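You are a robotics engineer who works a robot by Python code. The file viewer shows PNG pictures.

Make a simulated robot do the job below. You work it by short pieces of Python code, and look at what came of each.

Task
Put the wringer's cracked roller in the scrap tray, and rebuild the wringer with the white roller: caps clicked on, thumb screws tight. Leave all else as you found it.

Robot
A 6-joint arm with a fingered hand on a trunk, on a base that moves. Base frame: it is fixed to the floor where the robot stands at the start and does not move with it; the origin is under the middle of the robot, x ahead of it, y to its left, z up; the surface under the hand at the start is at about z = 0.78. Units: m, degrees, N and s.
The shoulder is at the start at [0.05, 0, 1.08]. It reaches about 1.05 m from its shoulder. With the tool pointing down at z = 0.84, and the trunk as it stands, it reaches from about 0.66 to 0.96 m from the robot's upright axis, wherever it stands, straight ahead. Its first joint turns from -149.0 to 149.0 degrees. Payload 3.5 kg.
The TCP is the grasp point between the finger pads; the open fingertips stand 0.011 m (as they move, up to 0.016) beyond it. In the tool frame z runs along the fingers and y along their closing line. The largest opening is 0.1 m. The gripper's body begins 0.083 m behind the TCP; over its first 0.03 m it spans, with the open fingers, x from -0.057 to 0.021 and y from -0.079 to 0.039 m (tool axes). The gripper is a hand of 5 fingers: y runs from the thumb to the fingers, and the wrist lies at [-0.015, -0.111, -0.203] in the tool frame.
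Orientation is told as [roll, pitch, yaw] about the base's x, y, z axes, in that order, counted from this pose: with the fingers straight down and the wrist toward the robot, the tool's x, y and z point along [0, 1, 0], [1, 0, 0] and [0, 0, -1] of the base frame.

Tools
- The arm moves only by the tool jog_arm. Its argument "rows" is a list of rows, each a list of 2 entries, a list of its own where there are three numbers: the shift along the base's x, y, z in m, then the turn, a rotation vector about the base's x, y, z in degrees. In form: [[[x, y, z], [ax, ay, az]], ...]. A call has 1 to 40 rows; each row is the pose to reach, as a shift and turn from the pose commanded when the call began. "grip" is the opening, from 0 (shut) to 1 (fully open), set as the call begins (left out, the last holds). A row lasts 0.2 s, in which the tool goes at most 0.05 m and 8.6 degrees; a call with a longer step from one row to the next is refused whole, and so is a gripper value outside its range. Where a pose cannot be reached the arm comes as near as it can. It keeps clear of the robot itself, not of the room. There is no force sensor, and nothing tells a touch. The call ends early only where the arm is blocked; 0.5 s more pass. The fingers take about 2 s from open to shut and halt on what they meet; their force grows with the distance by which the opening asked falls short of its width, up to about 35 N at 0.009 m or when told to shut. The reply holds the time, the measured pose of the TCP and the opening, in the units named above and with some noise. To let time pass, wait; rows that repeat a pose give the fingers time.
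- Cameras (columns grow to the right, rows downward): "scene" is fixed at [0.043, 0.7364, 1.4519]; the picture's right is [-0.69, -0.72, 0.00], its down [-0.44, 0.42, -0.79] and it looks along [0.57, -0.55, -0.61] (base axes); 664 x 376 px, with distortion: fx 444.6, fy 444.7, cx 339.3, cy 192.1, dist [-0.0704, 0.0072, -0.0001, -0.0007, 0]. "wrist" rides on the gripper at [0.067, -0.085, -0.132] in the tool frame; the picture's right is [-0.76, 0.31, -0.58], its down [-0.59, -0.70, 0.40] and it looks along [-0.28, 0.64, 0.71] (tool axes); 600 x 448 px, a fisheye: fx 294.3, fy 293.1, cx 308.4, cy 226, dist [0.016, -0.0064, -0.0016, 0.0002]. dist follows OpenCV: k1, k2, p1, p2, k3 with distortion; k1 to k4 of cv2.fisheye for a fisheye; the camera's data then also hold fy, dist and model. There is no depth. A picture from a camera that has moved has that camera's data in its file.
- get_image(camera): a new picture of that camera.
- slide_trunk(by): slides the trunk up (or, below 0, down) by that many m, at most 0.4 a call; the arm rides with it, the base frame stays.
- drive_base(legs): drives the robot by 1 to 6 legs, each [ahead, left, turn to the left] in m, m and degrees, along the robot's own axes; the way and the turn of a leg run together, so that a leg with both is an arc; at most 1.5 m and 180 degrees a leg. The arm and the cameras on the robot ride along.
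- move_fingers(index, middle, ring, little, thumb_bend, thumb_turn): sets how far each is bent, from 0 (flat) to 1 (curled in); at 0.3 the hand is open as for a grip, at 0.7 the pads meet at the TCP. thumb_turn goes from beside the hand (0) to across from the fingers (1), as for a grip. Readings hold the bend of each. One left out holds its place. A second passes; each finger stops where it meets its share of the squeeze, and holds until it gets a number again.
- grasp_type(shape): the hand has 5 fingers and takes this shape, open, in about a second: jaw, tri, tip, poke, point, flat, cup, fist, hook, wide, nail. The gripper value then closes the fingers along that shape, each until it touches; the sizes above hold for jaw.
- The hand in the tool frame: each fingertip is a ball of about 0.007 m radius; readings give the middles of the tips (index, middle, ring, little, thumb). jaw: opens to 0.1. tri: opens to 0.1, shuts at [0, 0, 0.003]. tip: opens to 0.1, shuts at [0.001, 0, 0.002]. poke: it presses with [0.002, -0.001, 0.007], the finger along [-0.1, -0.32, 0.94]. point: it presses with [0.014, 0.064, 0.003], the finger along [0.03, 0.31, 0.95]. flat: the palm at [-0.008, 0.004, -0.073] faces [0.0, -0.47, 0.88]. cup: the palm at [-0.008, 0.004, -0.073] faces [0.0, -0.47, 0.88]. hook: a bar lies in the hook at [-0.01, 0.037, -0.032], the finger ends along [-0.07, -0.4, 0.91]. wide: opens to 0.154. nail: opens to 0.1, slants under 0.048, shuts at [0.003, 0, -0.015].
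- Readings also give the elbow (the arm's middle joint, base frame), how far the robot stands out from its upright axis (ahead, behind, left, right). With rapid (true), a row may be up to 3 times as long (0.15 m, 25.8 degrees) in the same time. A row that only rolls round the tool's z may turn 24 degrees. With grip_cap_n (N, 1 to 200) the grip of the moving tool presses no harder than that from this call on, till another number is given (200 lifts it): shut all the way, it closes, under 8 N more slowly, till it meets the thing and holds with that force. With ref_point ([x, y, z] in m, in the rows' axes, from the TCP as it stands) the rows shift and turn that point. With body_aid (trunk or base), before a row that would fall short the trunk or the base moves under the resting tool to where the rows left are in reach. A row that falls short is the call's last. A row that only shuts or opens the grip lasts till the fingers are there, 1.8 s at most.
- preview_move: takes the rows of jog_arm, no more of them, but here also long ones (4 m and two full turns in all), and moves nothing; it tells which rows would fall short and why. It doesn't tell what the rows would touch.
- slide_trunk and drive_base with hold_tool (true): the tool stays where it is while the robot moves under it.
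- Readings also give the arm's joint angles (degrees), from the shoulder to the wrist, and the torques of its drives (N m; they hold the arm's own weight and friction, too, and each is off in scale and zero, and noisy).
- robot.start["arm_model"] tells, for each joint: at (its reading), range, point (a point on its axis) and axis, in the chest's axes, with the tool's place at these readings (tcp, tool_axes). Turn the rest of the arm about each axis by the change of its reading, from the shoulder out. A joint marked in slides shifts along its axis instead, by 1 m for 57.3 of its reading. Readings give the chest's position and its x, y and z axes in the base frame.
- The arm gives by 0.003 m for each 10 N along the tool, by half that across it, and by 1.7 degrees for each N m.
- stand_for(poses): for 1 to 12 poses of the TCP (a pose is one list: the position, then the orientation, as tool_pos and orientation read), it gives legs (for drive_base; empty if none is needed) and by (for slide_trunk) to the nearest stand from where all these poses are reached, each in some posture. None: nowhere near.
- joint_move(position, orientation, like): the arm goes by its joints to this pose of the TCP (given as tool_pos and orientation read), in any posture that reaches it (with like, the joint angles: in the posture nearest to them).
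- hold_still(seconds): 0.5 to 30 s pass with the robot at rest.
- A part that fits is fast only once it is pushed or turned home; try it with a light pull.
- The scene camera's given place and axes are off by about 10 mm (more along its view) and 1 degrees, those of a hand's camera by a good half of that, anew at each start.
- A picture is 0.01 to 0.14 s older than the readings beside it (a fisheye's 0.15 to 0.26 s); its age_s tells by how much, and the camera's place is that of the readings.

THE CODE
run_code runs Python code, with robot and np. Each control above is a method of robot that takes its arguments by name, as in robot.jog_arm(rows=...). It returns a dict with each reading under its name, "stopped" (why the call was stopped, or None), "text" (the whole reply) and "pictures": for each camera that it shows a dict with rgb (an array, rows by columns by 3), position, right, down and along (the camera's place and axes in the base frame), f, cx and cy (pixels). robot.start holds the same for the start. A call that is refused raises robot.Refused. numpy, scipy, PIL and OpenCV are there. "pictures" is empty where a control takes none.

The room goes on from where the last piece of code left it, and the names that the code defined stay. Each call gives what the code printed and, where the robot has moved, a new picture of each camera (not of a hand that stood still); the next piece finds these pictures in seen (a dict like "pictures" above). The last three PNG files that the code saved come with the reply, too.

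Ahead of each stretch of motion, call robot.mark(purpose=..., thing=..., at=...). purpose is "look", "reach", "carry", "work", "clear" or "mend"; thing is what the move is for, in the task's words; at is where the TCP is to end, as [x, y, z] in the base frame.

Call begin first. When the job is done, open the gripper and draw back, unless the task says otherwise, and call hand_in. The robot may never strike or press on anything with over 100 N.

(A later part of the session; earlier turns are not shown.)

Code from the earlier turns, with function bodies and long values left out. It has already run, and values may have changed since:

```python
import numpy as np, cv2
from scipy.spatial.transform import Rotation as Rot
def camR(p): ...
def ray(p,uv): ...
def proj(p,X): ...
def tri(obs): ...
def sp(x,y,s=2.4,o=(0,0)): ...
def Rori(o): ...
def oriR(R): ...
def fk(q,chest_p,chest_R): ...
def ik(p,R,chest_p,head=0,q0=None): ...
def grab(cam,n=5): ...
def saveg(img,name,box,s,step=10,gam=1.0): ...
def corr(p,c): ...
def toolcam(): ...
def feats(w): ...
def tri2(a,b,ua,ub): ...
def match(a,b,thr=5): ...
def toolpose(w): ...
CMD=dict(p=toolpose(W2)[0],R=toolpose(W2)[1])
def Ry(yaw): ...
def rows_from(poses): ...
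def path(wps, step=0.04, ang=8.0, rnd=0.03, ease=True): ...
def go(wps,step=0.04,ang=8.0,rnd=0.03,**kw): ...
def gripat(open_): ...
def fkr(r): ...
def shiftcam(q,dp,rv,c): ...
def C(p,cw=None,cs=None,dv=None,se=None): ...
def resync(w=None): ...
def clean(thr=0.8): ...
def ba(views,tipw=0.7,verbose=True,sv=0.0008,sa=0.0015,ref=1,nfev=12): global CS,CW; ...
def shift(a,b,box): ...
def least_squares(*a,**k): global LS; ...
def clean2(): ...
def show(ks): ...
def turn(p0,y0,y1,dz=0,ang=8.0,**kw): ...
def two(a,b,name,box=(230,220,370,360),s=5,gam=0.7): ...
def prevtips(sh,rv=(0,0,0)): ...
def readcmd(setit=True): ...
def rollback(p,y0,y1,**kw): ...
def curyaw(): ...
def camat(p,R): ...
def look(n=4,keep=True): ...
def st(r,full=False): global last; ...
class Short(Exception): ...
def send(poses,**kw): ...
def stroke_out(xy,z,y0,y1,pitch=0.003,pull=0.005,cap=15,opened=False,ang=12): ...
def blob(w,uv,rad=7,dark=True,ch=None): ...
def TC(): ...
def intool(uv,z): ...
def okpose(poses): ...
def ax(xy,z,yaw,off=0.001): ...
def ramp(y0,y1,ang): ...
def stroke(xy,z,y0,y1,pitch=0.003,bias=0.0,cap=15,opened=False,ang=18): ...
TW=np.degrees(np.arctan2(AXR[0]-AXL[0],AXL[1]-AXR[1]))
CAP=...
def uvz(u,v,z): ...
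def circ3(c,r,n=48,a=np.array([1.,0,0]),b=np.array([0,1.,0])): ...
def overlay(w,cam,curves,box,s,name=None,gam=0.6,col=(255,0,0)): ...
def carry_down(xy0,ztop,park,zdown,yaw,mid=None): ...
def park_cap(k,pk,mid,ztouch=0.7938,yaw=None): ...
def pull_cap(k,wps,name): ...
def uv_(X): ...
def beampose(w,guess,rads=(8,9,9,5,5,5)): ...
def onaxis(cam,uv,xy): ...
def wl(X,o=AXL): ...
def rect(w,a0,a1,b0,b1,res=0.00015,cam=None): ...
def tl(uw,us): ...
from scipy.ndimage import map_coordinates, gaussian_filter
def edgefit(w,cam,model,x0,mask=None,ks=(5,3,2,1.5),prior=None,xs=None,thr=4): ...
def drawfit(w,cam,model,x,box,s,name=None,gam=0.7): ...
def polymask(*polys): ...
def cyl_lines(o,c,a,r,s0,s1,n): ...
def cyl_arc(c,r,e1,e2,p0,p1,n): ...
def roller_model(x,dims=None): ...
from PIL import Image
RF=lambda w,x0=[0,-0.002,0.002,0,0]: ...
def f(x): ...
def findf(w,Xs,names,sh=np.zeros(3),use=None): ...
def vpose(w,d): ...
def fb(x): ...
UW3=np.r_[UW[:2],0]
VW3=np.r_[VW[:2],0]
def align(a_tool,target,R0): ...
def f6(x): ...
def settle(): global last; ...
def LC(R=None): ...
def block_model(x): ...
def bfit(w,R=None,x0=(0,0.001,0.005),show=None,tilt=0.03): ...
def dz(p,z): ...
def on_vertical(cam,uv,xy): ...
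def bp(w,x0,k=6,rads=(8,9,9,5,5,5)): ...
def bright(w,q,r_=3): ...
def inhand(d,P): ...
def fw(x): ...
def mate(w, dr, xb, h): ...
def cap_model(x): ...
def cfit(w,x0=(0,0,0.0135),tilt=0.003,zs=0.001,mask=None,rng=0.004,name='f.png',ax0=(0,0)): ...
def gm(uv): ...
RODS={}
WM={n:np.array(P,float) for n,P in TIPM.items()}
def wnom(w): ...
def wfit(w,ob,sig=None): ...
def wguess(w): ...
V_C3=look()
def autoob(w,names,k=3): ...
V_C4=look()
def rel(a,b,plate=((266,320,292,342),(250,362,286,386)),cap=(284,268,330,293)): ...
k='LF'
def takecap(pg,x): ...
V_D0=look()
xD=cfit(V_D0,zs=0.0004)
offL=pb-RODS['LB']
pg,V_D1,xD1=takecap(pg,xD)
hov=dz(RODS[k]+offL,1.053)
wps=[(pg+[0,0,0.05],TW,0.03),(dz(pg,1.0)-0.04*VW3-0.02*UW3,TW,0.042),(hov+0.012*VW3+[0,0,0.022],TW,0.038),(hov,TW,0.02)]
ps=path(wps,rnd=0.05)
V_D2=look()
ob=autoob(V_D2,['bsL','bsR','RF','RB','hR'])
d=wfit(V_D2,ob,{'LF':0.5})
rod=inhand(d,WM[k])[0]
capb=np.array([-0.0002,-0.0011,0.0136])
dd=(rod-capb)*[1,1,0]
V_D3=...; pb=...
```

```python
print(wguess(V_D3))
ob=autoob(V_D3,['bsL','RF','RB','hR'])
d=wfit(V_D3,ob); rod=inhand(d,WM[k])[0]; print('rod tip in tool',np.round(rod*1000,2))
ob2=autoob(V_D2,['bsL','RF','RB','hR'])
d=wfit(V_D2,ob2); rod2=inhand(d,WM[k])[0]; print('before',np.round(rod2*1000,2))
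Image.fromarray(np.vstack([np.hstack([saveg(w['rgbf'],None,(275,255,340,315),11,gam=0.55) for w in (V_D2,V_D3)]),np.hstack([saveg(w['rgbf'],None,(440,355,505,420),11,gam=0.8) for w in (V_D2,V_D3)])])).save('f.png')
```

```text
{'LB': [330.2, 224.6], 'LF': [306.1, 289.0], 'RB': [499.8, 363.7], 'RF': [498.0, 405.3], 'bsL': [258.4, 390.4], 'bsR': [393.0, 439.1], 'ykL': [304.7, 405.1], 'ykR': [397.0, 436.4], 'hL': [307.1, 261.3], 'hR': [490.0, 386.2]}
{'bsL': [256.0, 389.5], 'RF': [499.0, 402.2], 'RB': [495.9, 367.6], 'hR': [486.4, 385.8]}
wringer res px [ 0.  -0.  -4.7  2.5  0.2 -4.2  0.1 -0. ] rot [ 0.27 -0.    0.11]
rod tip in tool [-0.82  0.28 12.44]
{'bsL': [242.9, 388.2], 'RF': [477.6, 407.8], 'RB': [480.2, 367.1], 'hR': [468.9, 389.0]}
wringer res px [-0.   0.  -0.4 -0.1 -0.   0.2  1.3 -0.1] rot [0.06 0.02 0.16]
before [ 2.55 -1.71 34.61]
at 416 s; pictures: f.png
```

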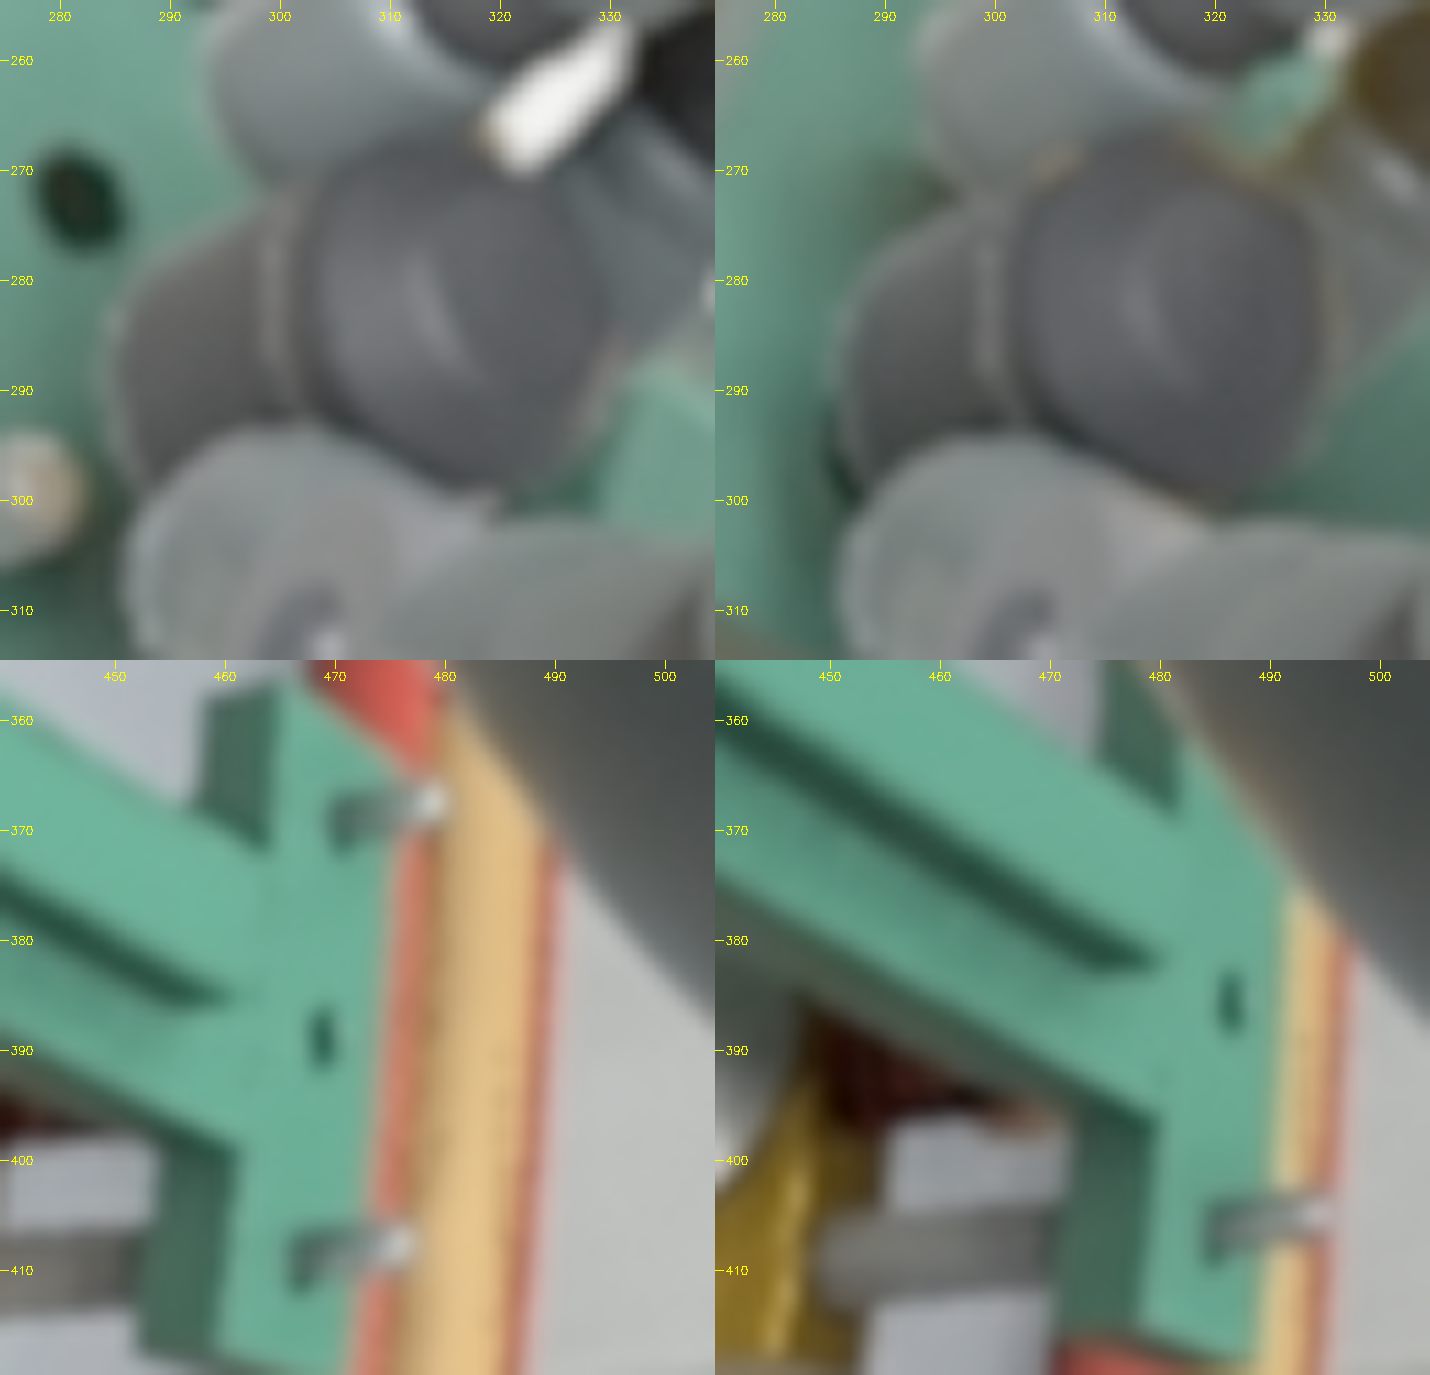

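```python
obA={'bsL':bright(V_D2,(242.9,388.2)),'RF':(475.7,407.6),'RB':(478.6,367.3),'hR':(468.7,388.9),'hL':blob(V_D2,(281.5,272.5),6)[0],'LF':(278.0,298.2)}
obB={'bsL':bright(V_D3,(255.5,389.3)),'RF':(494.2,404.8),'hR':(486.4,385.7)}
Image.fromarray(np.vstack([saveg(w['rgbf'],None,(205,270,425,448),4.6,gam=0.8) for w in (V_D2,V_D3)])).save('f.png')
for nm,w,ob in (('D2',V_D2,obA),('D3',V_D3,obB)):
    d=wfit(w,ob,{'LF':0.4}); print(nm,'rod tip in tool',np.round(inhand(d,WM[k])[0]*1000,2),{n:np.round(proj(TC(),inhand(d,WM[n]))[0],1).tolist() for n in ('ykL','ykR','bsR','LF')})
```

```text
wringer res px [ 0.2  0.1 -0.1 -0.   0.   0.1 -0.   0.   0.  -0.4 -0.1  0.3] rot [0.06 0.05 0.07]
D2 rod tip in tool [ 1.18 -1.39 37.4 ] {'ykL': [284.7, 402.6], 'ykR': [376.0, 434.6], 'bsR': [374.3, 437.3], 'LF': [277.8, 298.7]}
wringer res px [-0.  -0.   0.  -0.1 -0.   0.1] rot [ 0.   -0.    0.02]
D3 rod tip in tool [-0.91 -0.27 12.67] {'ykL': [301.4, 404.0], 'ykR': [393.6, 435.3], 'bsR': [390.0, 438.0], 'LF': [301.0, 290.2]}
at 416 s; pictures: f.png
```

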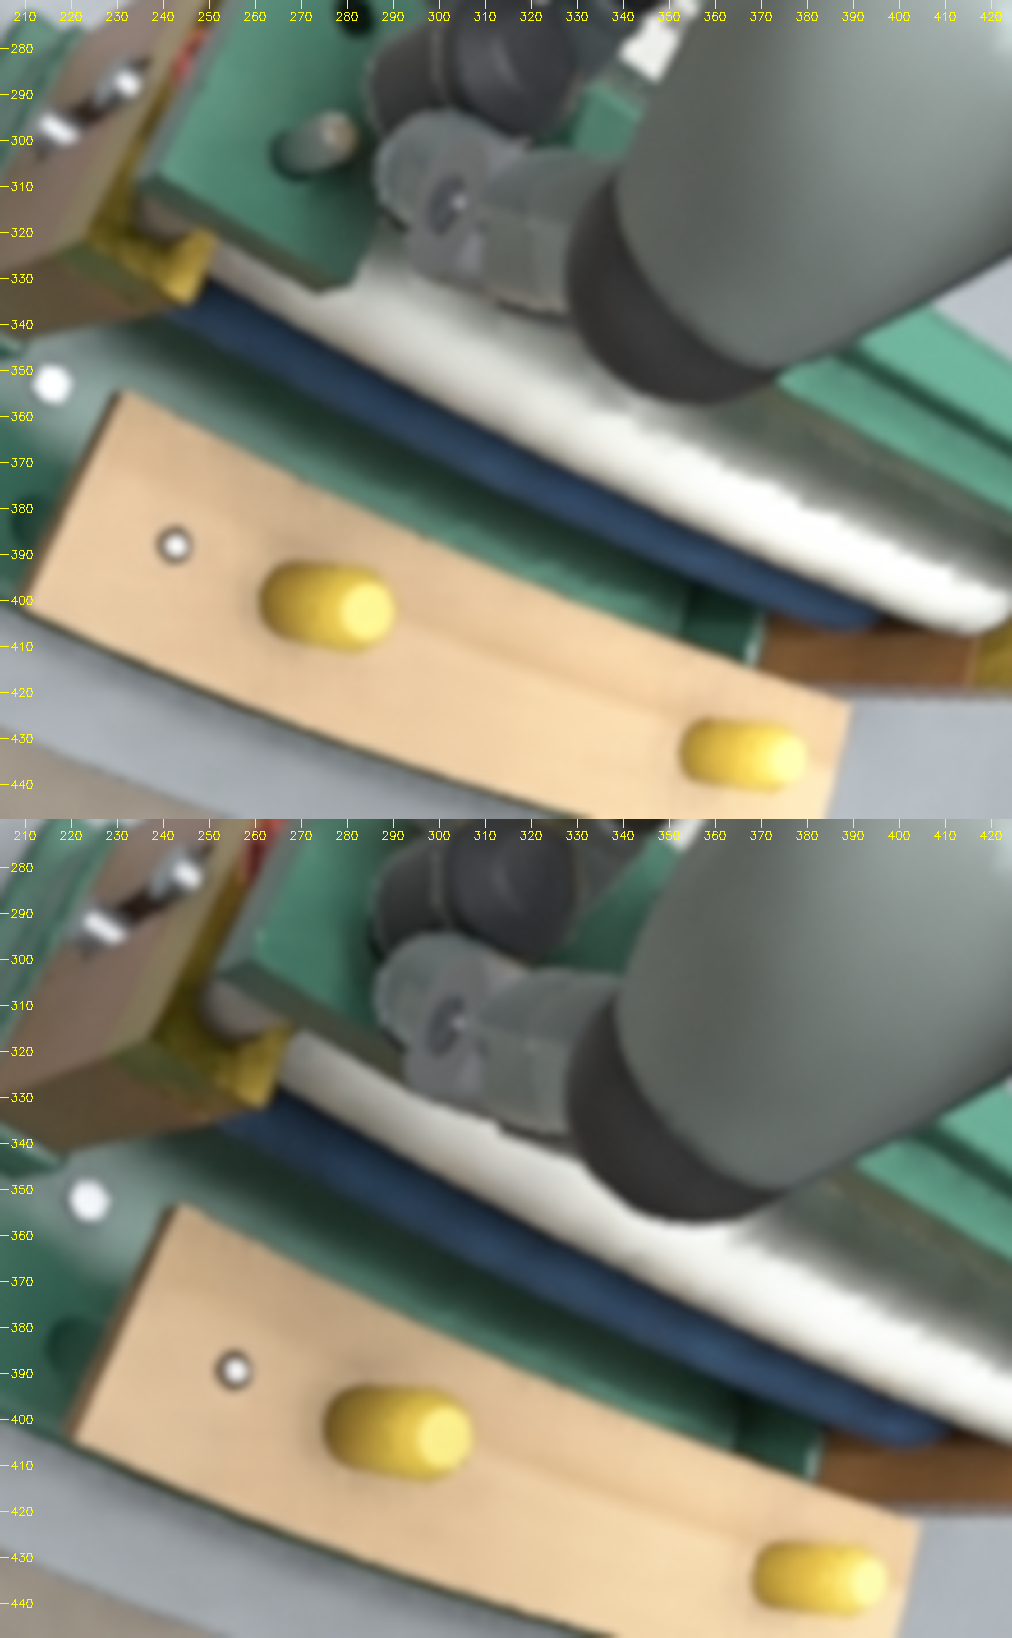

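```python
for nm,w in (('C3',V_C3),('C4',V_C4)):
    g=wguess(w); ob={'LF':autoob(w,['LF'])['LF'],'hL':blob(w,(273.5,331.5) if nm=='C3' else (279.7,330.5),9)[0],'hR':autoob(w,['hR'])['hR']}
    d=wfit(w,ob); print(nm,np.round(inhand(d,WM['LB'])[0]*1000,2))
robot.mark(purpose='mend',thing='cap',at=list(dz(pb,1.024)))
pb0=pb.copy(); pb=pb+CMD['R']@np.array([-0.0006,0.0010,0])
send([(dz(pb0,1.028),Ry(TW)),(dz((pb0+pb)/2,1.0295),Ry(TW)),(dz(pb,1.0295),Ry(TW))]+[(dz(pb,z),Ry(TW)) for z in (1.028,1.026,1.024,1.024)])
V_D4=look(); xD4=cfit(V_D4,capb,tilt=0.08,zs=0.0005,mask=gm,rng=0.002,name=None)
Image.fromarray(np.hstack([cfit.im,saveg(V_D4['rgbf'],None,(200,220,380,400),4,gam=0.7)])).save('f.png')
```

```text
{'LF': [267.8, 373.5]}
{'hR': [484.7, 428.1]}
wringer res px [ 0.4 -0.1 -1.1  0.   0.   0. ] rot [-0.17  0.04  0.14]
C3 [ 0.9 -0.6  8.5]
{'LF': [274.5, 374.1]}
{'hR': [491.0, 427.9]}
wringer res px [ 0.5  0.  -2.1 -0.  -0.   0. ] rot [-0.16 -0.12  0.17]
C4 [ 0.88 -0.92  0.99]
t 417.1 pos [0.4633, 0.1345, 1.025] ori [-0.1, 0.0, 13.0] gap 0.0095 tq [-0.7, 9.77, 0.59, -0.13, 0.31, 0.51, 0.22] tips [[9.4, 11.1, 2.6], [-9.3, 10.5, 3.8], [-0.8, -15.5, 3.2]]
tool(cam) [0.4637 0.1343 1.0255] [-0.12 -0.23 12.92]  minus cmd mm [1.  0.4 1.5] [-0.07 -0.25 -0.12]
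cap bottom in tool mm [-0.88 -0.06 13.71] tilt deg [-0.7 -1.7] res 0.14 n 30 sd [0.33 0.4  0.52] [0.7 1. ]
at 417 s; pictures: scene, wrist, f.png
```

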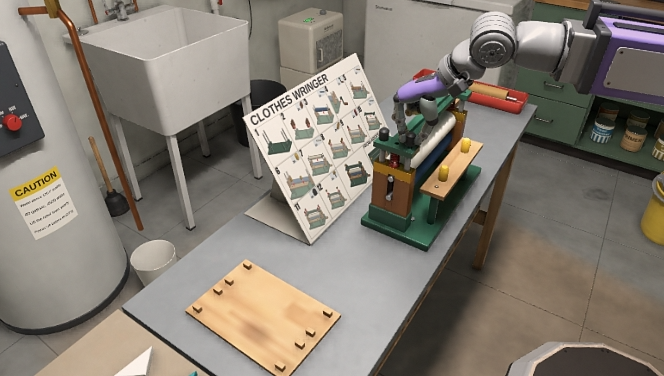

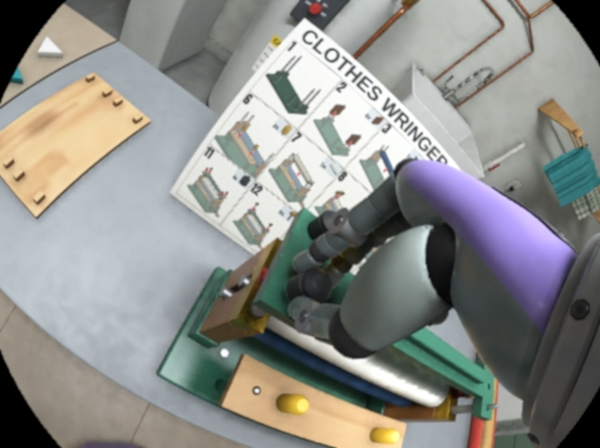

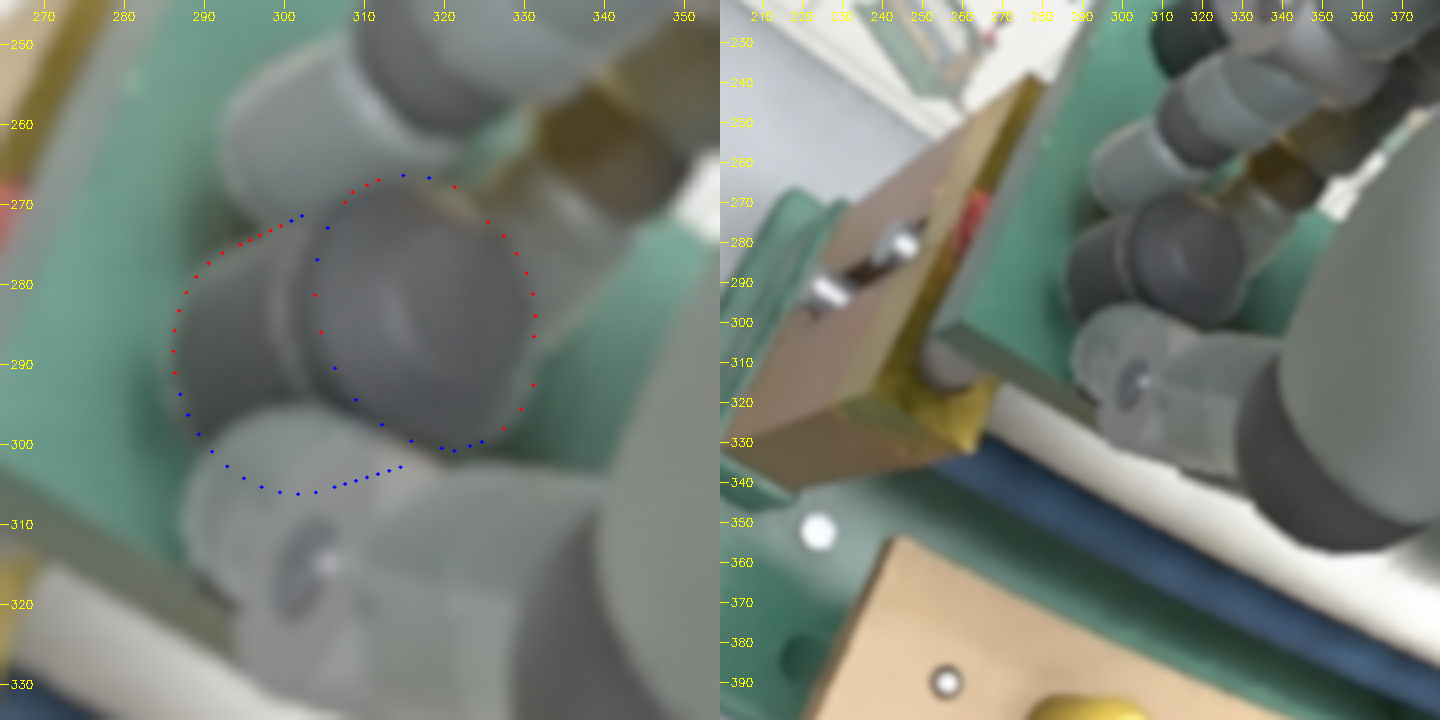

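```python
robot.mark(purpose='work',thing='cap',at=list(dz(pb,1.017)))
pb=pb+CMD['R']@np.array([-0.0004,-0.0003,0])
r1=send([(dz(pb,z),Ry(TW)) for z in (1.022,1.0195,1.017,1.014,1.011,1.008,1.007,1.007)],grip=0.0,grip_cap_n=14)
V_D5=look()
Image.fromarray(np.hstack([saveg(w['rgbf'],None,(235,225,355,345),6,gam=0.7) for w in (CAP['LF']['open'],V_D5)])).save('f.png')
if r1['tool_pos'][2]<1.0185:
    r2=send([(dz(pb,z),Ry(TW)) for z in (1.011,1.016,1.019,1.020,1.020,1.020)])
    V_D6=look()
    Image.fromarray(np.hstack([saveg(w['rgbf'],None,(235,225,355,345),5,gam=0.7) for w in (CAP['LF']['open'],V_D5,V_D6)])).save('f.png')
```

```text
t 419.0 pos [0.4621, 0.1334, 1.0151] ori [0.0, -0.6, 13.0] gap 0.0099 tq [0.08, 1.43, 0.84, -3.06, 0.85, -1.91, 0.16] tips [[8.3, 11.4, 3.1], [-9.9, 9.0, 4.7], [-0.1, -13.6, 2.9]]
tool(cam) [0.463  0.1338 1.0147] [-0.17 -0.56 13.13]  minus cmd mm [0.5 0.4 7.7] [-0.04 -0.59  0.1 ]
t 420.3 pos [0.4618, 0.134, 1.0176] ori [0.0, 0.0, 13.0] gap 0.0088 tq [0.27, 14.19, 0.81, 3.56, -0.29, 1.97, 0.32] tips [[8.3, 11.4, 3.1], [-9.9, 9.0, 4.7], [0.2, -15.0, 2.4]]
tool(cam) [0.463  0.1344 1.0176] [-0.1  -0.03 13.13]  minus cmd mm [ 0.6  1.  -2.4] [-0.09 -0.06  0.1 ]
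at 420 s; pictures: scene, wrist, f.png
```

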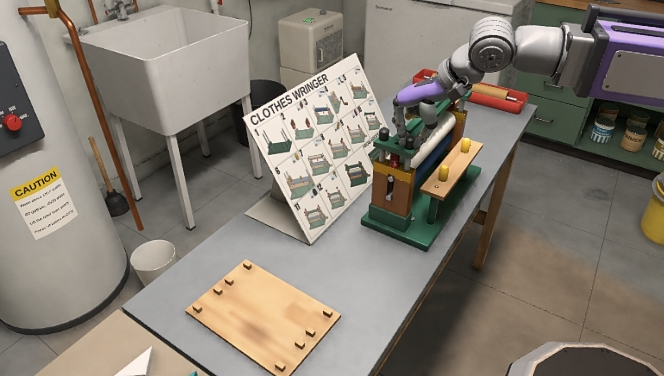

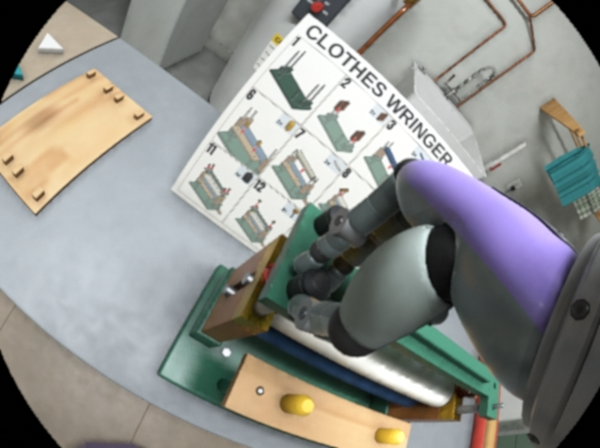

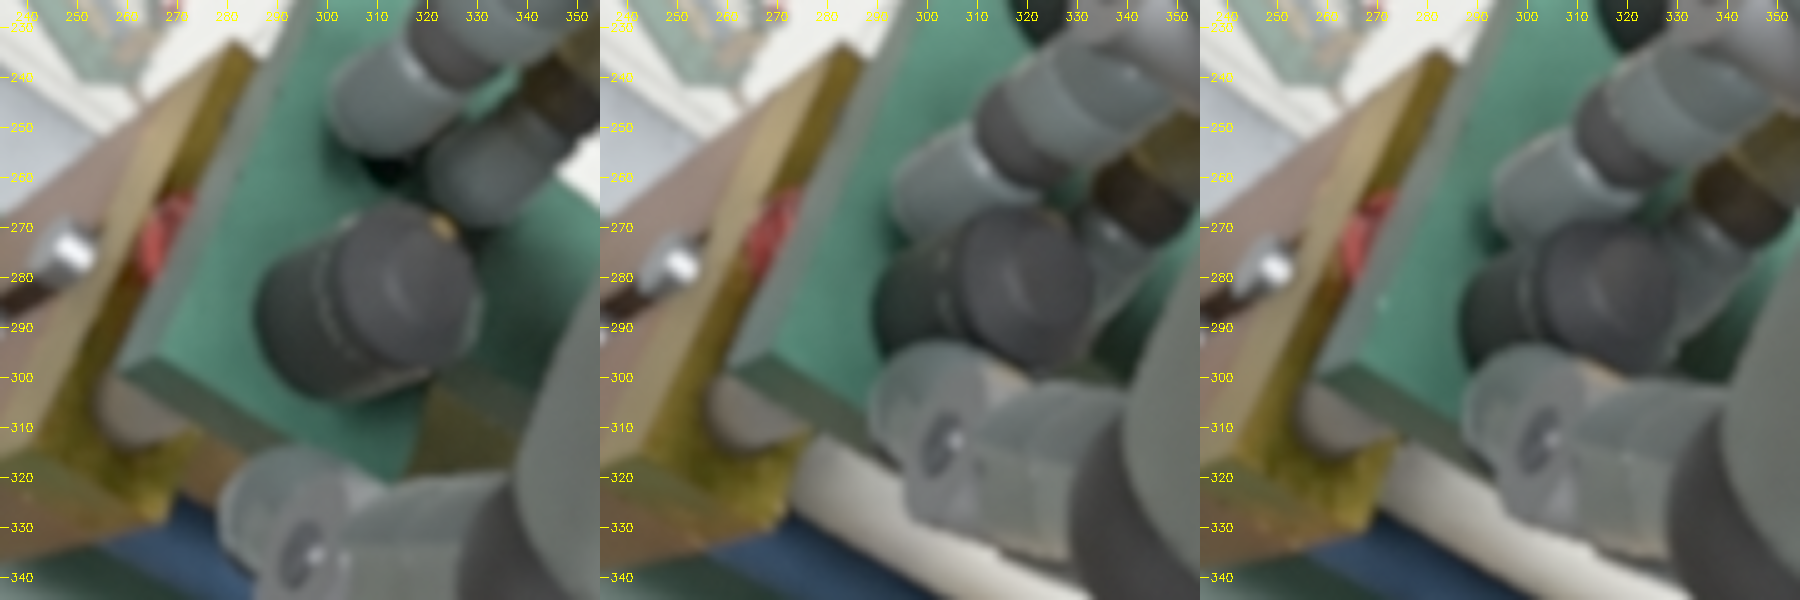

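```python
robot.mark(purpose='clear',thing='cap',at=list(dz(pb,1.05)))
send([(dz(pb,1.018),Ry(TW))]*4,grip=0.42)
V_D7=look()
Image.fromarray(np.hstack([saveg(w['rgbf'],None,(235,225,355,345),5,gam=0.7) for w in (CAP['LF']['open'],V_D7)])).save('g.png')
go([(dz(pb,1.045),TW,0.025)])
pg=dz(CAP['RF']['stand'],0.7945)-0.0005*UW3-0.0003*VW3
robot.mark(purpose='reach',thing='cap',at=list(pg))
wps=[(dz(pb,1.066)-0.04*VW3,TW,0.04),(uvz(0.505,-0.32,1.068),TW,0.048),(pg+[0,0,0.19]+0.015*VW3,TW,0.048),(pg+[0,0,0.06],TW,0.042),(pg,TW,0.02)]
ps=path(wps,rnd=0.06); print([uv_(p).tolist() for p,R in ps]); print(okpose(ps))
send(ps+[ps[-1]]*2)
V_E0=look(); xE=cfit(V_E0,zs=0.0004)
```

```text
t 421.6 pos [0.4619, 0.1339, 1.019] ori [0.0, -0.1, 13.0] gap 0.0386 tq [0.38, 9.44, 1.15, 0.65, 0.0, 0.75, 0.15] tips [[7.7, 28.0, 4.3], [-8.7, 28.1, 4.0], [-0.5, -26.9, 2.9]]
tool(cam) [0.4628 0.1345 1.0188] [-0.07 -0.24 13.  ]  minus cmd mm [0.3 1.  0.8] [-0.01 -0.25 -0.03]
t 422.6 pos [0.4624, 0.1337, 1.0453] ori [0.0, -0.1, 13.0] gap 0.0433 tq [0.63, 9.28, 1.03, 2.72, -0.01, 0.69, 0.08] tips [[7.7, 28.0, 4.3], [-8.7, 28.1, 4.0], [-0.8, -29.2, 3.0]]
[[0.4807, 0.0039, 1.054], [0.4817, -0.0342, 1.0659], [0.4855, -0.0803, 1.0664], [0.4892, -0.1264, 1.0667], [0.493, -0.1725, 1.067], [0.4967, -0.2186, 1.0673], [0.5005, -0.2646, 1.0676], [0.5046, -0.3095, 1.063], [0.5093, -0.3524, 1.0501], [0.5145, -0.3934, 1.03], [0.5197, -0.4341, 1.0088], [0.5237, -0.4663, 0.9816], [0.5254, -0.4832, 0.9491], [0.5257, -0.4898, 0.9102], [0.5256, -0.4943, 0.87], [0.5256, -0.496, 0.8427], [0.5256, -0.4962, 0.8234], [0.5256, -0.4962, 0.8041], [0.5256, -0.4962, 0.7945]]
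(False, 'would fall short: row 4 (row 4: joint 3 at its end (1 is at the shoulder); short by 0.035 m and 0.0 degrees; another posture of the arm reaches the last pose; with body_aid the robot looks for a place from which the rows are in reach)')
!! ['out of reach, approached as far as the arm can: row 3 (row 3: joint 3 at its end (1 is at the shoulder); short by 0.012 m and 0.0 degrees)']
t 423.7 pos [0.4891, 0.0474, 1.0677] ori [-0.1, 0.4, 13.0] gap 0.0435 tq [0.46, 9.79, 0.72, 3.84, 0.04, 0.59, 0.2] tips [[7.7, 28.0, 4.3], [-8.7, 28.1, 4.0], [-0.8, -29.2, 3.0]]
Traceback (most recent call last):
  File "code147", line 10, in <module>
    send(ps+[ps[-1]]*2)
    ~~~~^^^^^^^^^^^^^^^
  File "code31", line 19, in send
    st(out); raise Short(str(out['stopped'])+str(extra))
             ^^^^^^^^^^^^^^^^^^^^^^^^^^^^^^^^^^^^^^^^^^^
Short: None['out of reach, approached as far as the arm can: row 3 (row 3: joint 3 at its end (1 is at the shoulder); short by 0.012 m and 0.0 degrees)']
at 424 s; pictures: scene, wrist, g.png
```

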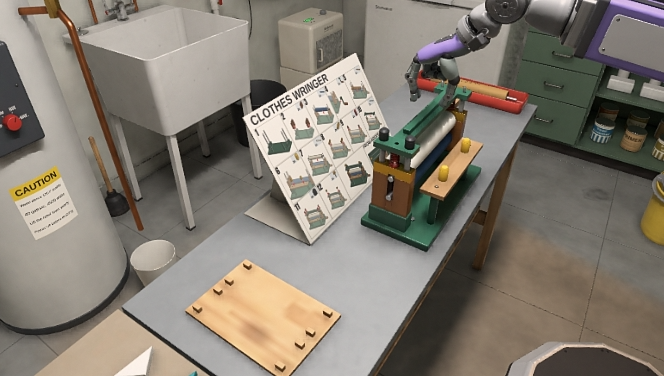

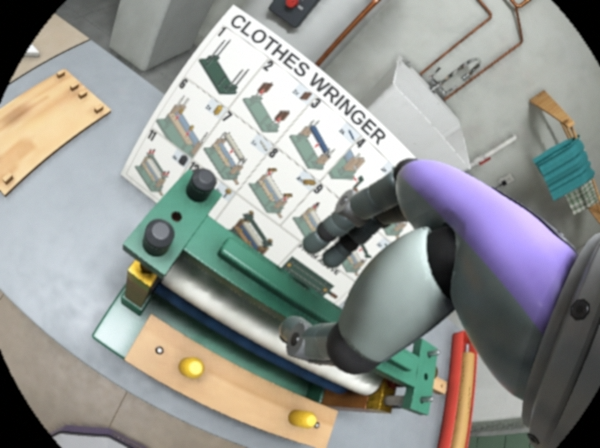

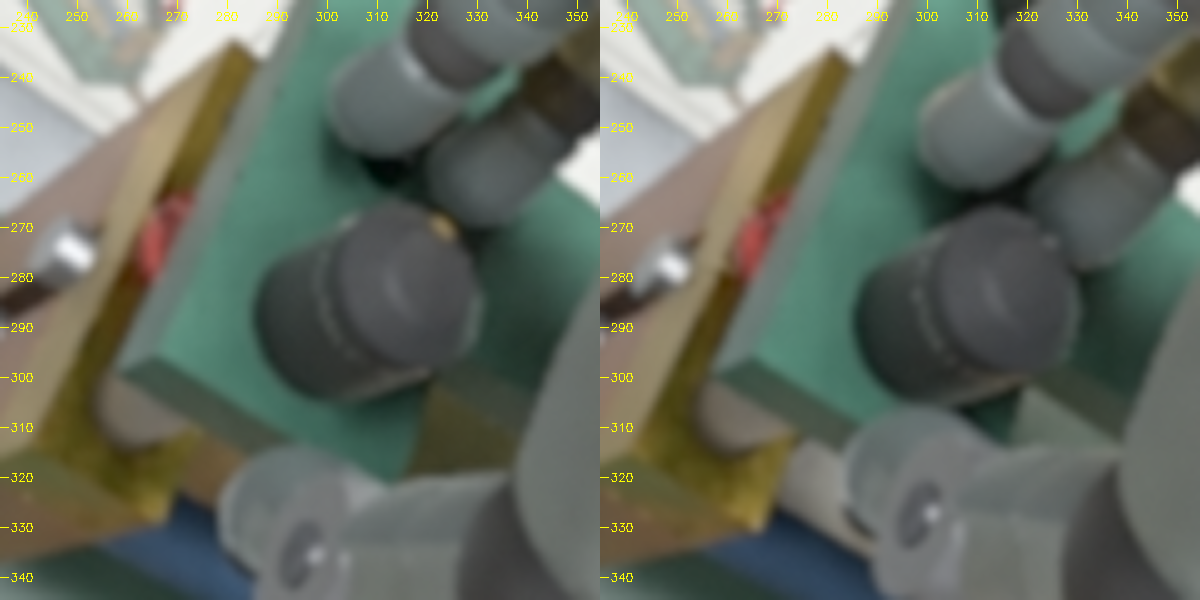

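```python
CMD['p']=np.array(last['tool_pos']); CMD['R']=Ry(TW)
p,R=readcmd(False); p2,R2=readcmd(False)
print(last['tool_pos'],last['orientation'],last['joint angles'])
print(robot.preview_move(rows=[[[0.03,0,0],[0,0,0]]])['text'])
```

```text
cmd read [0.489  0.0484 1.0675] [ 0.4   0.73 12.62] resid 1.0  vs mine mm [-0.1  1.  -0.2] [ 0.23  0.8  -0.41]
cmd read [0.489  0.0484 1.0675] [ 0.4   0.73 12.62] resid 1.0  vs mine mm [-0.1  1.  -0.2] [ 0.23  0.8  -0.41]
[0.4891, 0.0474, 1.0677] [-0.1, 0.4, 13.0] [-8.5, 97.6, 0.0, 0.3, -6.0, -61.3, 10.0]
every row is in reach
fingertips at the last pose, as now bent (base frame): [[0.544, 0.062, 1.063], [0.548, 0.046, 1.063], [0.508, 0.022, 1.108], [0.511, 0.012, 1.116], [0.491, 0.042, 1.064]]
at 424 s; pictures: scene, wrist
```

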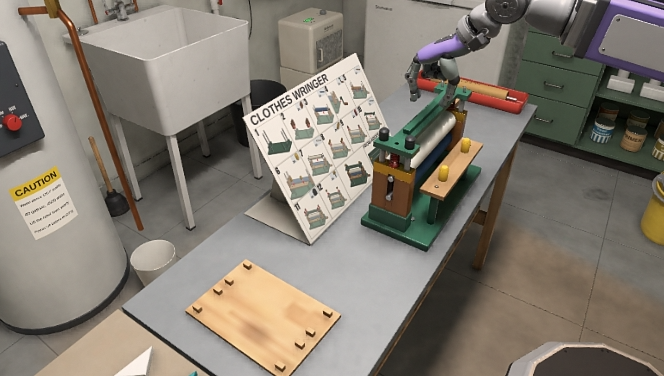

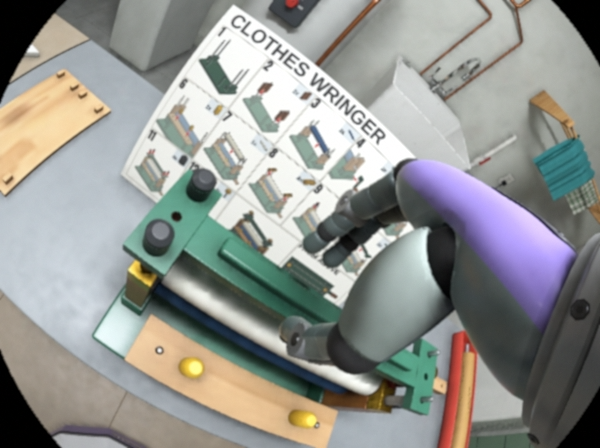

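```python
CMD['p']=np.array([0.489,0.048,1.0675]); CMD['R']=Rori([0.0,0.5,13.0])
wps=[(uvz(0.545,-0.14,1.068),TW,0.04),(uvz(0.54,-0.33,1.068),TW,0.048),(pg+[0,0,0.19]+0.015*VW3,TW,0.048),(pg+[0,0,0.06],TW,0.042),(pg,TW,0.02)]
ps=path(wps,rnd=0.06); ok=okpose(ps); print(ok)
if ok[0]:
    send(ps+[ps[-1]]*2)
    V_E0=look(); xE=cfit(V_E0,zs=0.0004); readcmd(False)
```

```text
(True, 'every row is in reach')
t 428.4 pos [0.6258, -0.3575, 0.7932] ori [0.1, -0.2, 13.0] gap 0.0435 tq [-0.09, 13.17, 0.99, -12.26, 0.5, 0.34, 0.25] tips [[7.7, 28.0, 4.3], [-8.7, 28.1, 4.0], [-0.8, -29.2, 3.0]]
tool(cam) [ 0.6277 -0.3581  0.7933] [ 0.03 -0.12 13.12]  minus cmd mm [ 0.1  0.6 -1.2] [ 0.05 -0.12  0.09]
cap bottom in tool mm [-0.74  2.25 13.41] tilt deg [0.  0.1] res 0.11 n 53 sd [0.2  0.25 0.37] [0.2 0.2]
cmd read [ 0.6276 -0.3583  0.7945] [ 0.45  0.17 12.61] resid 1.12  vs mine mm [-0.   0.4  0. ] [ 0.4   0.26 -0.42]
at 428 s; pictures: scene, wrist, f.png
```

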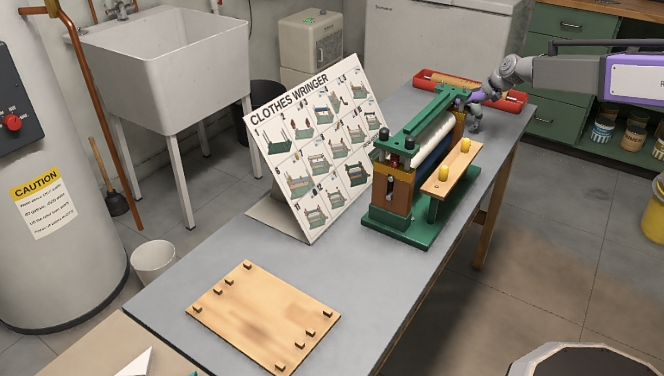

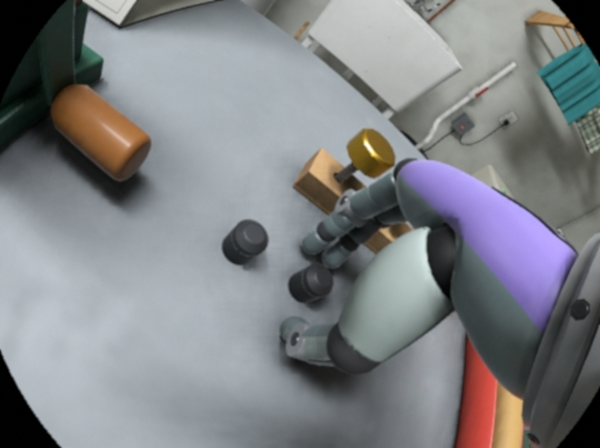

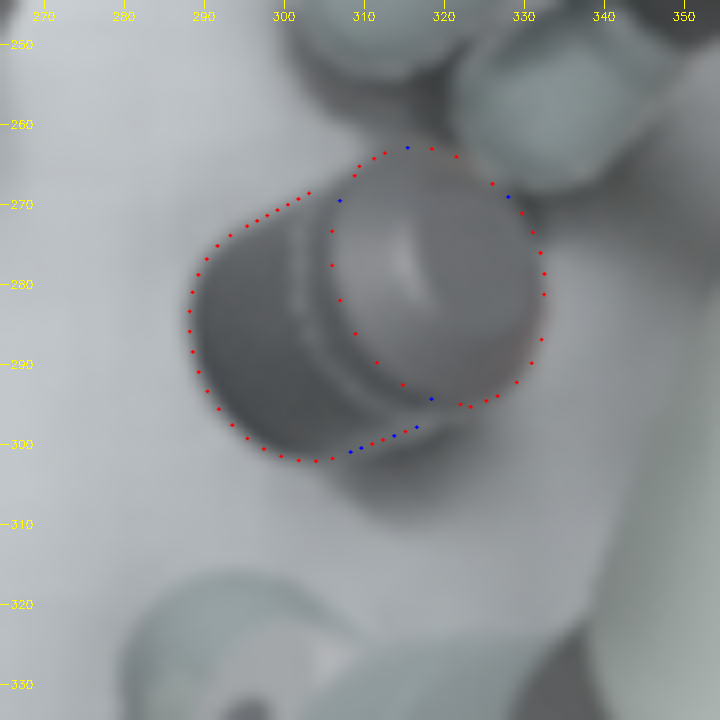

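```python
x=cfit(V_E0,intool((239,245),0.0134)[:2].tolist()+[0.0134],zs=0.0003,name=None); lastcap=V_E0['cp']+V_E0['cR']@x[:3]
k='RB'
pg,V_E1,xE1=takecap(pg,xE)
hov=dz(RODS[k]+0.0012*UW3,1.053)
robot.mark(purpose='carry',thing='cap',at=list(dz(hov,1.018)))
wps=[(pg+[0,0,0.06],TW,0.03),(dz(pg,1.0)+0.08*VW3,TW,0.042),(hov-0.012*VW3+[0,0,0.024],TW,0.038),(hov,TW,0.02)]
ps=path(wps,rnd=0.05); print([uv_(p).tolist() for p,R in ps]); ok=okpose(ps); print(ok)
if ok[0]:
    send(ps+[ps[-1]]*2)
    V_E2=look(); xE2=cfit(V_E2,xE1[:3],tilt=0.05,zs=0.0004,mask=gm,rng=0.002,name=None); print(wguess(V_E2))
    Image.fromarray(np.hstack([cfit.im,saveg(V_E2['rgbf'],None,(200,220,380,400),4,gam=0.7)])).save('f.png')
```

```text
cap bottom in tool mm [45.88 -0.87 13.1 ] tilt deg [-0.   0.1] res 0.12 n 59 sd [0.12 0.45 0.74] [0.2 0.2]
t 429.3 pos [0.6298, -0.3588, 0.794] ori [0.1, -0.2, 13.0] gap 0.0269 tq [0.6, 12.59, 0.66, -12.25, 0.68, 0.34, 0.1] tips [[9.1, 18.3, 3.4], [-8.6, 20.2, 3.7], [0.1, -22.4, 2.5]]
t 430.1 pos [0.6298, -0.3588, 0.794] ori [0.1, -0.2, 13.0] gap 0.0147 tq [0.31, 12.2, 1.19, -11.25, 0.55, 0.3, 0.14] tips [[8.6, 15.7, 3.6], [-8.6, 11.9, 3.5], [-0.8, -17.9, 2.7]]
tool(cam) [ 0.6297 -0.357   0.7943] [ 0.07 -0.02 13.12]  minus cmd mm [-1.4  1.5 -0.2] [ 0.07 -0.    0.09]
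cap bottom in tool mm [-0.3  -0.56 13.28] tilt deg [-0.3 -0.4] res 0.15 n 34 sd [0.23 0.41 0.42] [0.7 1.1]
[[0.5291, -0.4969, 0.8084], [0.5291, -0.4966, 0.8362], [0.5291, -0.4896, 0.8662], [0.5293, -0.4715, 0.9006], [0.5295, -0.4527, 0.9349], [0.5297, -0.4335, 0.9687], [0.5301, -0.41, 0.998], [0.5306, -0.3837, 1.0201], [0.5312, -0.3539, 1.0389], [0.5318, -0.3239, 1.0574], [0.5324, -0.2946, 1.073], [0.5326, -0.2842, 1.0613], [0.5326, -0.2801, 1.053]]
(True, 'every row is in reach')
t 433.2 pos [0.5821, -0.1466, 1.053] ori [0.0, -0.2, 13.0] gap 0.0141 tq [0.87, 11.01, 0.75, 2.95, 0.44, 0.44, 0.08] tips [[8.0, 13.1, 3.5], [-7.9, 13.8, 3.4], [-1.2, -14.7, 3.5]]
tool(cam) [ 0.5821 -0.1459  1.0526] [ 0.04 -0.15 13.07]  minus cmd mm [-1.4  1.1 -0.4] [ 0.08 -0.14  0.03]
cap bottom in tool mm [ 0.3   0.39 13.19] tilt deg [-1.9  0.4] res 0.08 n 39 sd [0.21 0.34 0.39] [0.6 0.9]
{'LB': [-4.8, 65.0], 'LF': [-57.6, 103.9], 'RB': [280.0, 298.8], 'RF': [247.4, 374.3], 'bsL': [-31.2, 252.1], 'bsR': [126.0, 389.7], 'ykL': [-24.9, 263.8], 'ykR': [91.7, 370.6], 'hL': [-29.5, 95.6], 'hR': [256.0, 338.1]}
at 433 s; pictures: scene, wrist, f.png
```

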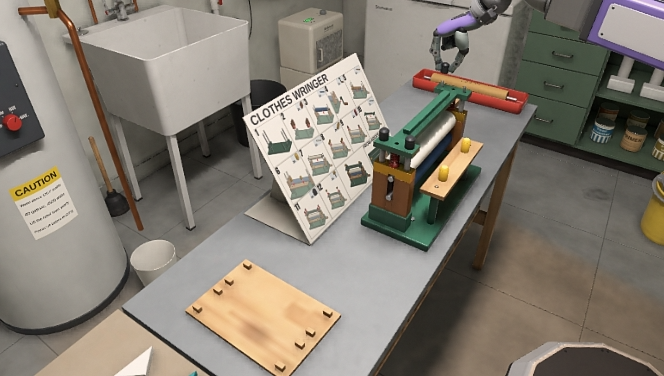

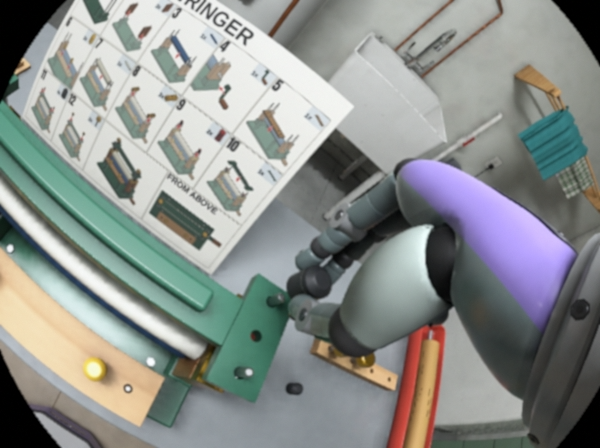

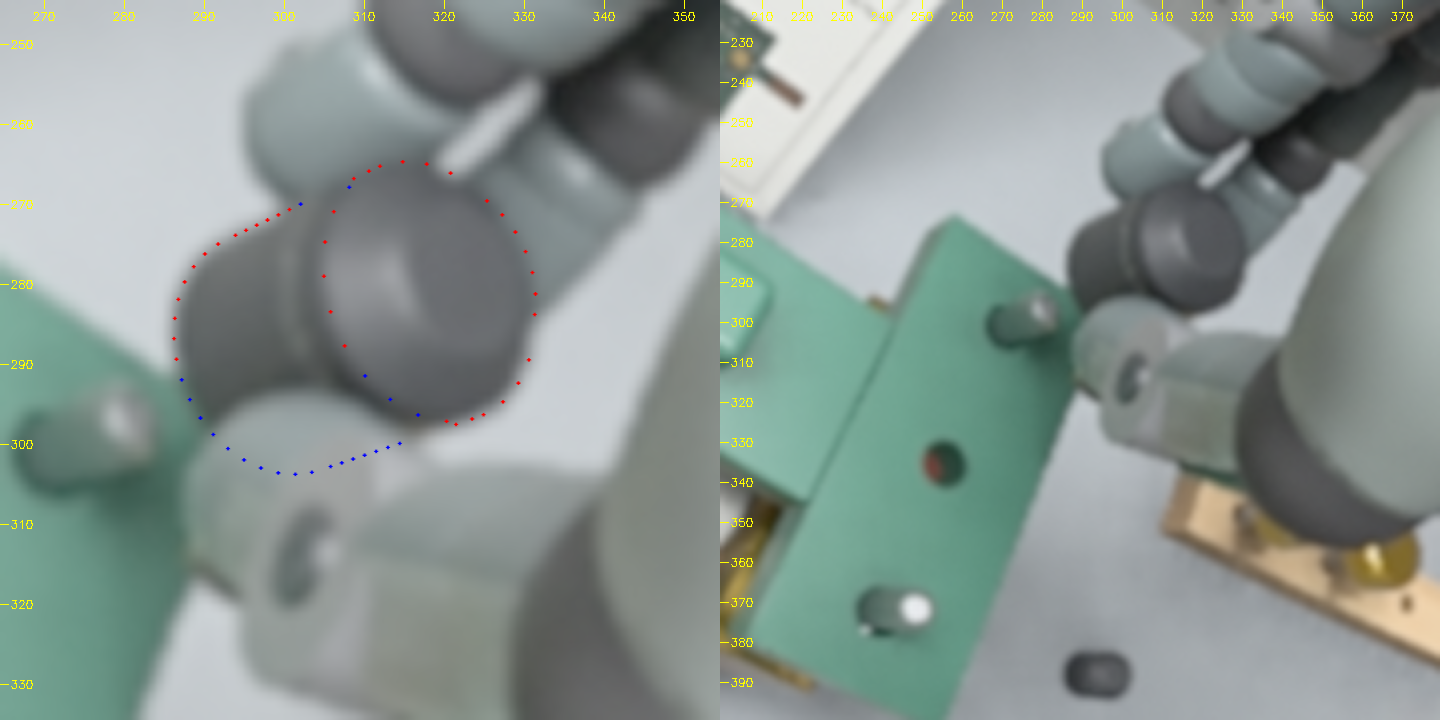

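```python
ob={'RF':bright(V_E2,(248,371.5),6),'hR':blob(V_E2,(255.3,335.3),8)[0],'RB':(280.0,297.0),'bsR':bright(V_E2,(128,388)),'ykR':bright(V_E2,(94,369),10)}
d=wfit(V_E2,ob,{'RB':0.4,'hR':0.6}); rod=inhand(d,WM[k])[0]; print('rod tip in tool',np.round(rod*1000,2),proj(TC(),rod[None]))
Rm=Rot.from_rotvec(d[3:]).as_matrix(); o=Rm.T@(TC()['position']-d[:3]); dd=Rm.T@ray(TC(),ob['hR']); print('hR',np.round((o+dd*(0.0132-o[2])/dd[2])*1000,2))
```

```text
wringer res px [-0.2 -0.1  0.3  0.2  0.3 -0.  -0.3 -0.2  0.2  0.3] rot [ 0.02 -0.04  0.11]
rod tip in tool [-0.13  0.82 37.31] [[280.5282 296.9382]]
hR [-150.06   -0.57   13.2 ]
at 433 s; pictures: none, as the robot has not moved
```

```python
pb=hov+CMD['R']@np.array([-0.0003,0.0003,0])
send([(dz(pb,z),Ry(TW)) for z in (1.048,1.040,1.035,1.033,1.033,1.033)])
V_E3=look(); xE3=cfit(V_E3,xE2[:3],tilt=0.05,zs=0.0004,mask=gm,rng=0.002,name=None)
def near(w,n,r_,k_=4,dark=False):
    q=np.array(wguess(w)[n]); G=gaussian_filter(w['rgbf'].mean(2) if dark else -w['rgbf'].min(2),r_*0.4); u0,v0=np.round(q).astype(int)
    sub=G[v0-k_:v0+k_+1,u0-k_:u0+k_+1]; iy,ix=np.unravel_index(sub.argmin(),sub.shape); return blob(w,(u0-k_+ix,v0-k_+iy),r_)[0]
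WM['hR']=np.array([-0.1502,-0.0006,0.0132])
ob={'RF':near(V_E3,'RF',6),'hR':near(V_E3,'hR',9,dark=True),'bsR':near(V_E3,'bsR',3),'ykR':near(V_E3,'ykR',11)}; print(ob)
d=wfit(V_E3,ob,{'hR':0.5}); rod=inhand(d,WM[k])[0]; print('rod tip in tool',np.round(rod*1000,2))
Image.fromarray(np.hstack([cfit.im,saveg(V_E3['rgbf'],None,(200,220,380,400),4,gam=0.7)])).save('f.png')
```

```text
t 434.5 pos [0.5832, -0.1466, 1.033] ori [0.1, -0.2, 13.0] gap 0.0141 tq [0.37, 11.32, 1.16, 0.72, 0.42, 0.46, 0.16] tips [[8.0, 13.1, 3.5], [-7.9, 13.8, 3.4], [-1.2, -14.7, 3.5]]
tool(cam) [ 0.5845 -0.1472  1.0321] [-0.02 -0.07 13.13]  minus cmd mm [ 0.6  0.  -0.9] [-0.01 -0.08  0.1 ]
cap bottom in tool mm [ 0.32  0.33 13.06] tilt deg [-2.   0.1] res 0.09 n 38 sd [0.22 0.35 0.41] [0.7 0.9]
{'RF': array([262.1596, 374.7578]), 'hR': array([269.0559, 334.0992]), 'bsR': array([126.4507, 392.3334]), 'ykR': array([ 88.4309, 371.3899])}
wringer res px [-0.  -0.1  0.2  0.1 -0.3 -0.2  0.1  0.2] rot [-0.02 -0.27  0.2 ]
rod tip in tool [ 0.82 -1.38 14.99]
at 435 s; pictures: scene, wrist, f.png
```

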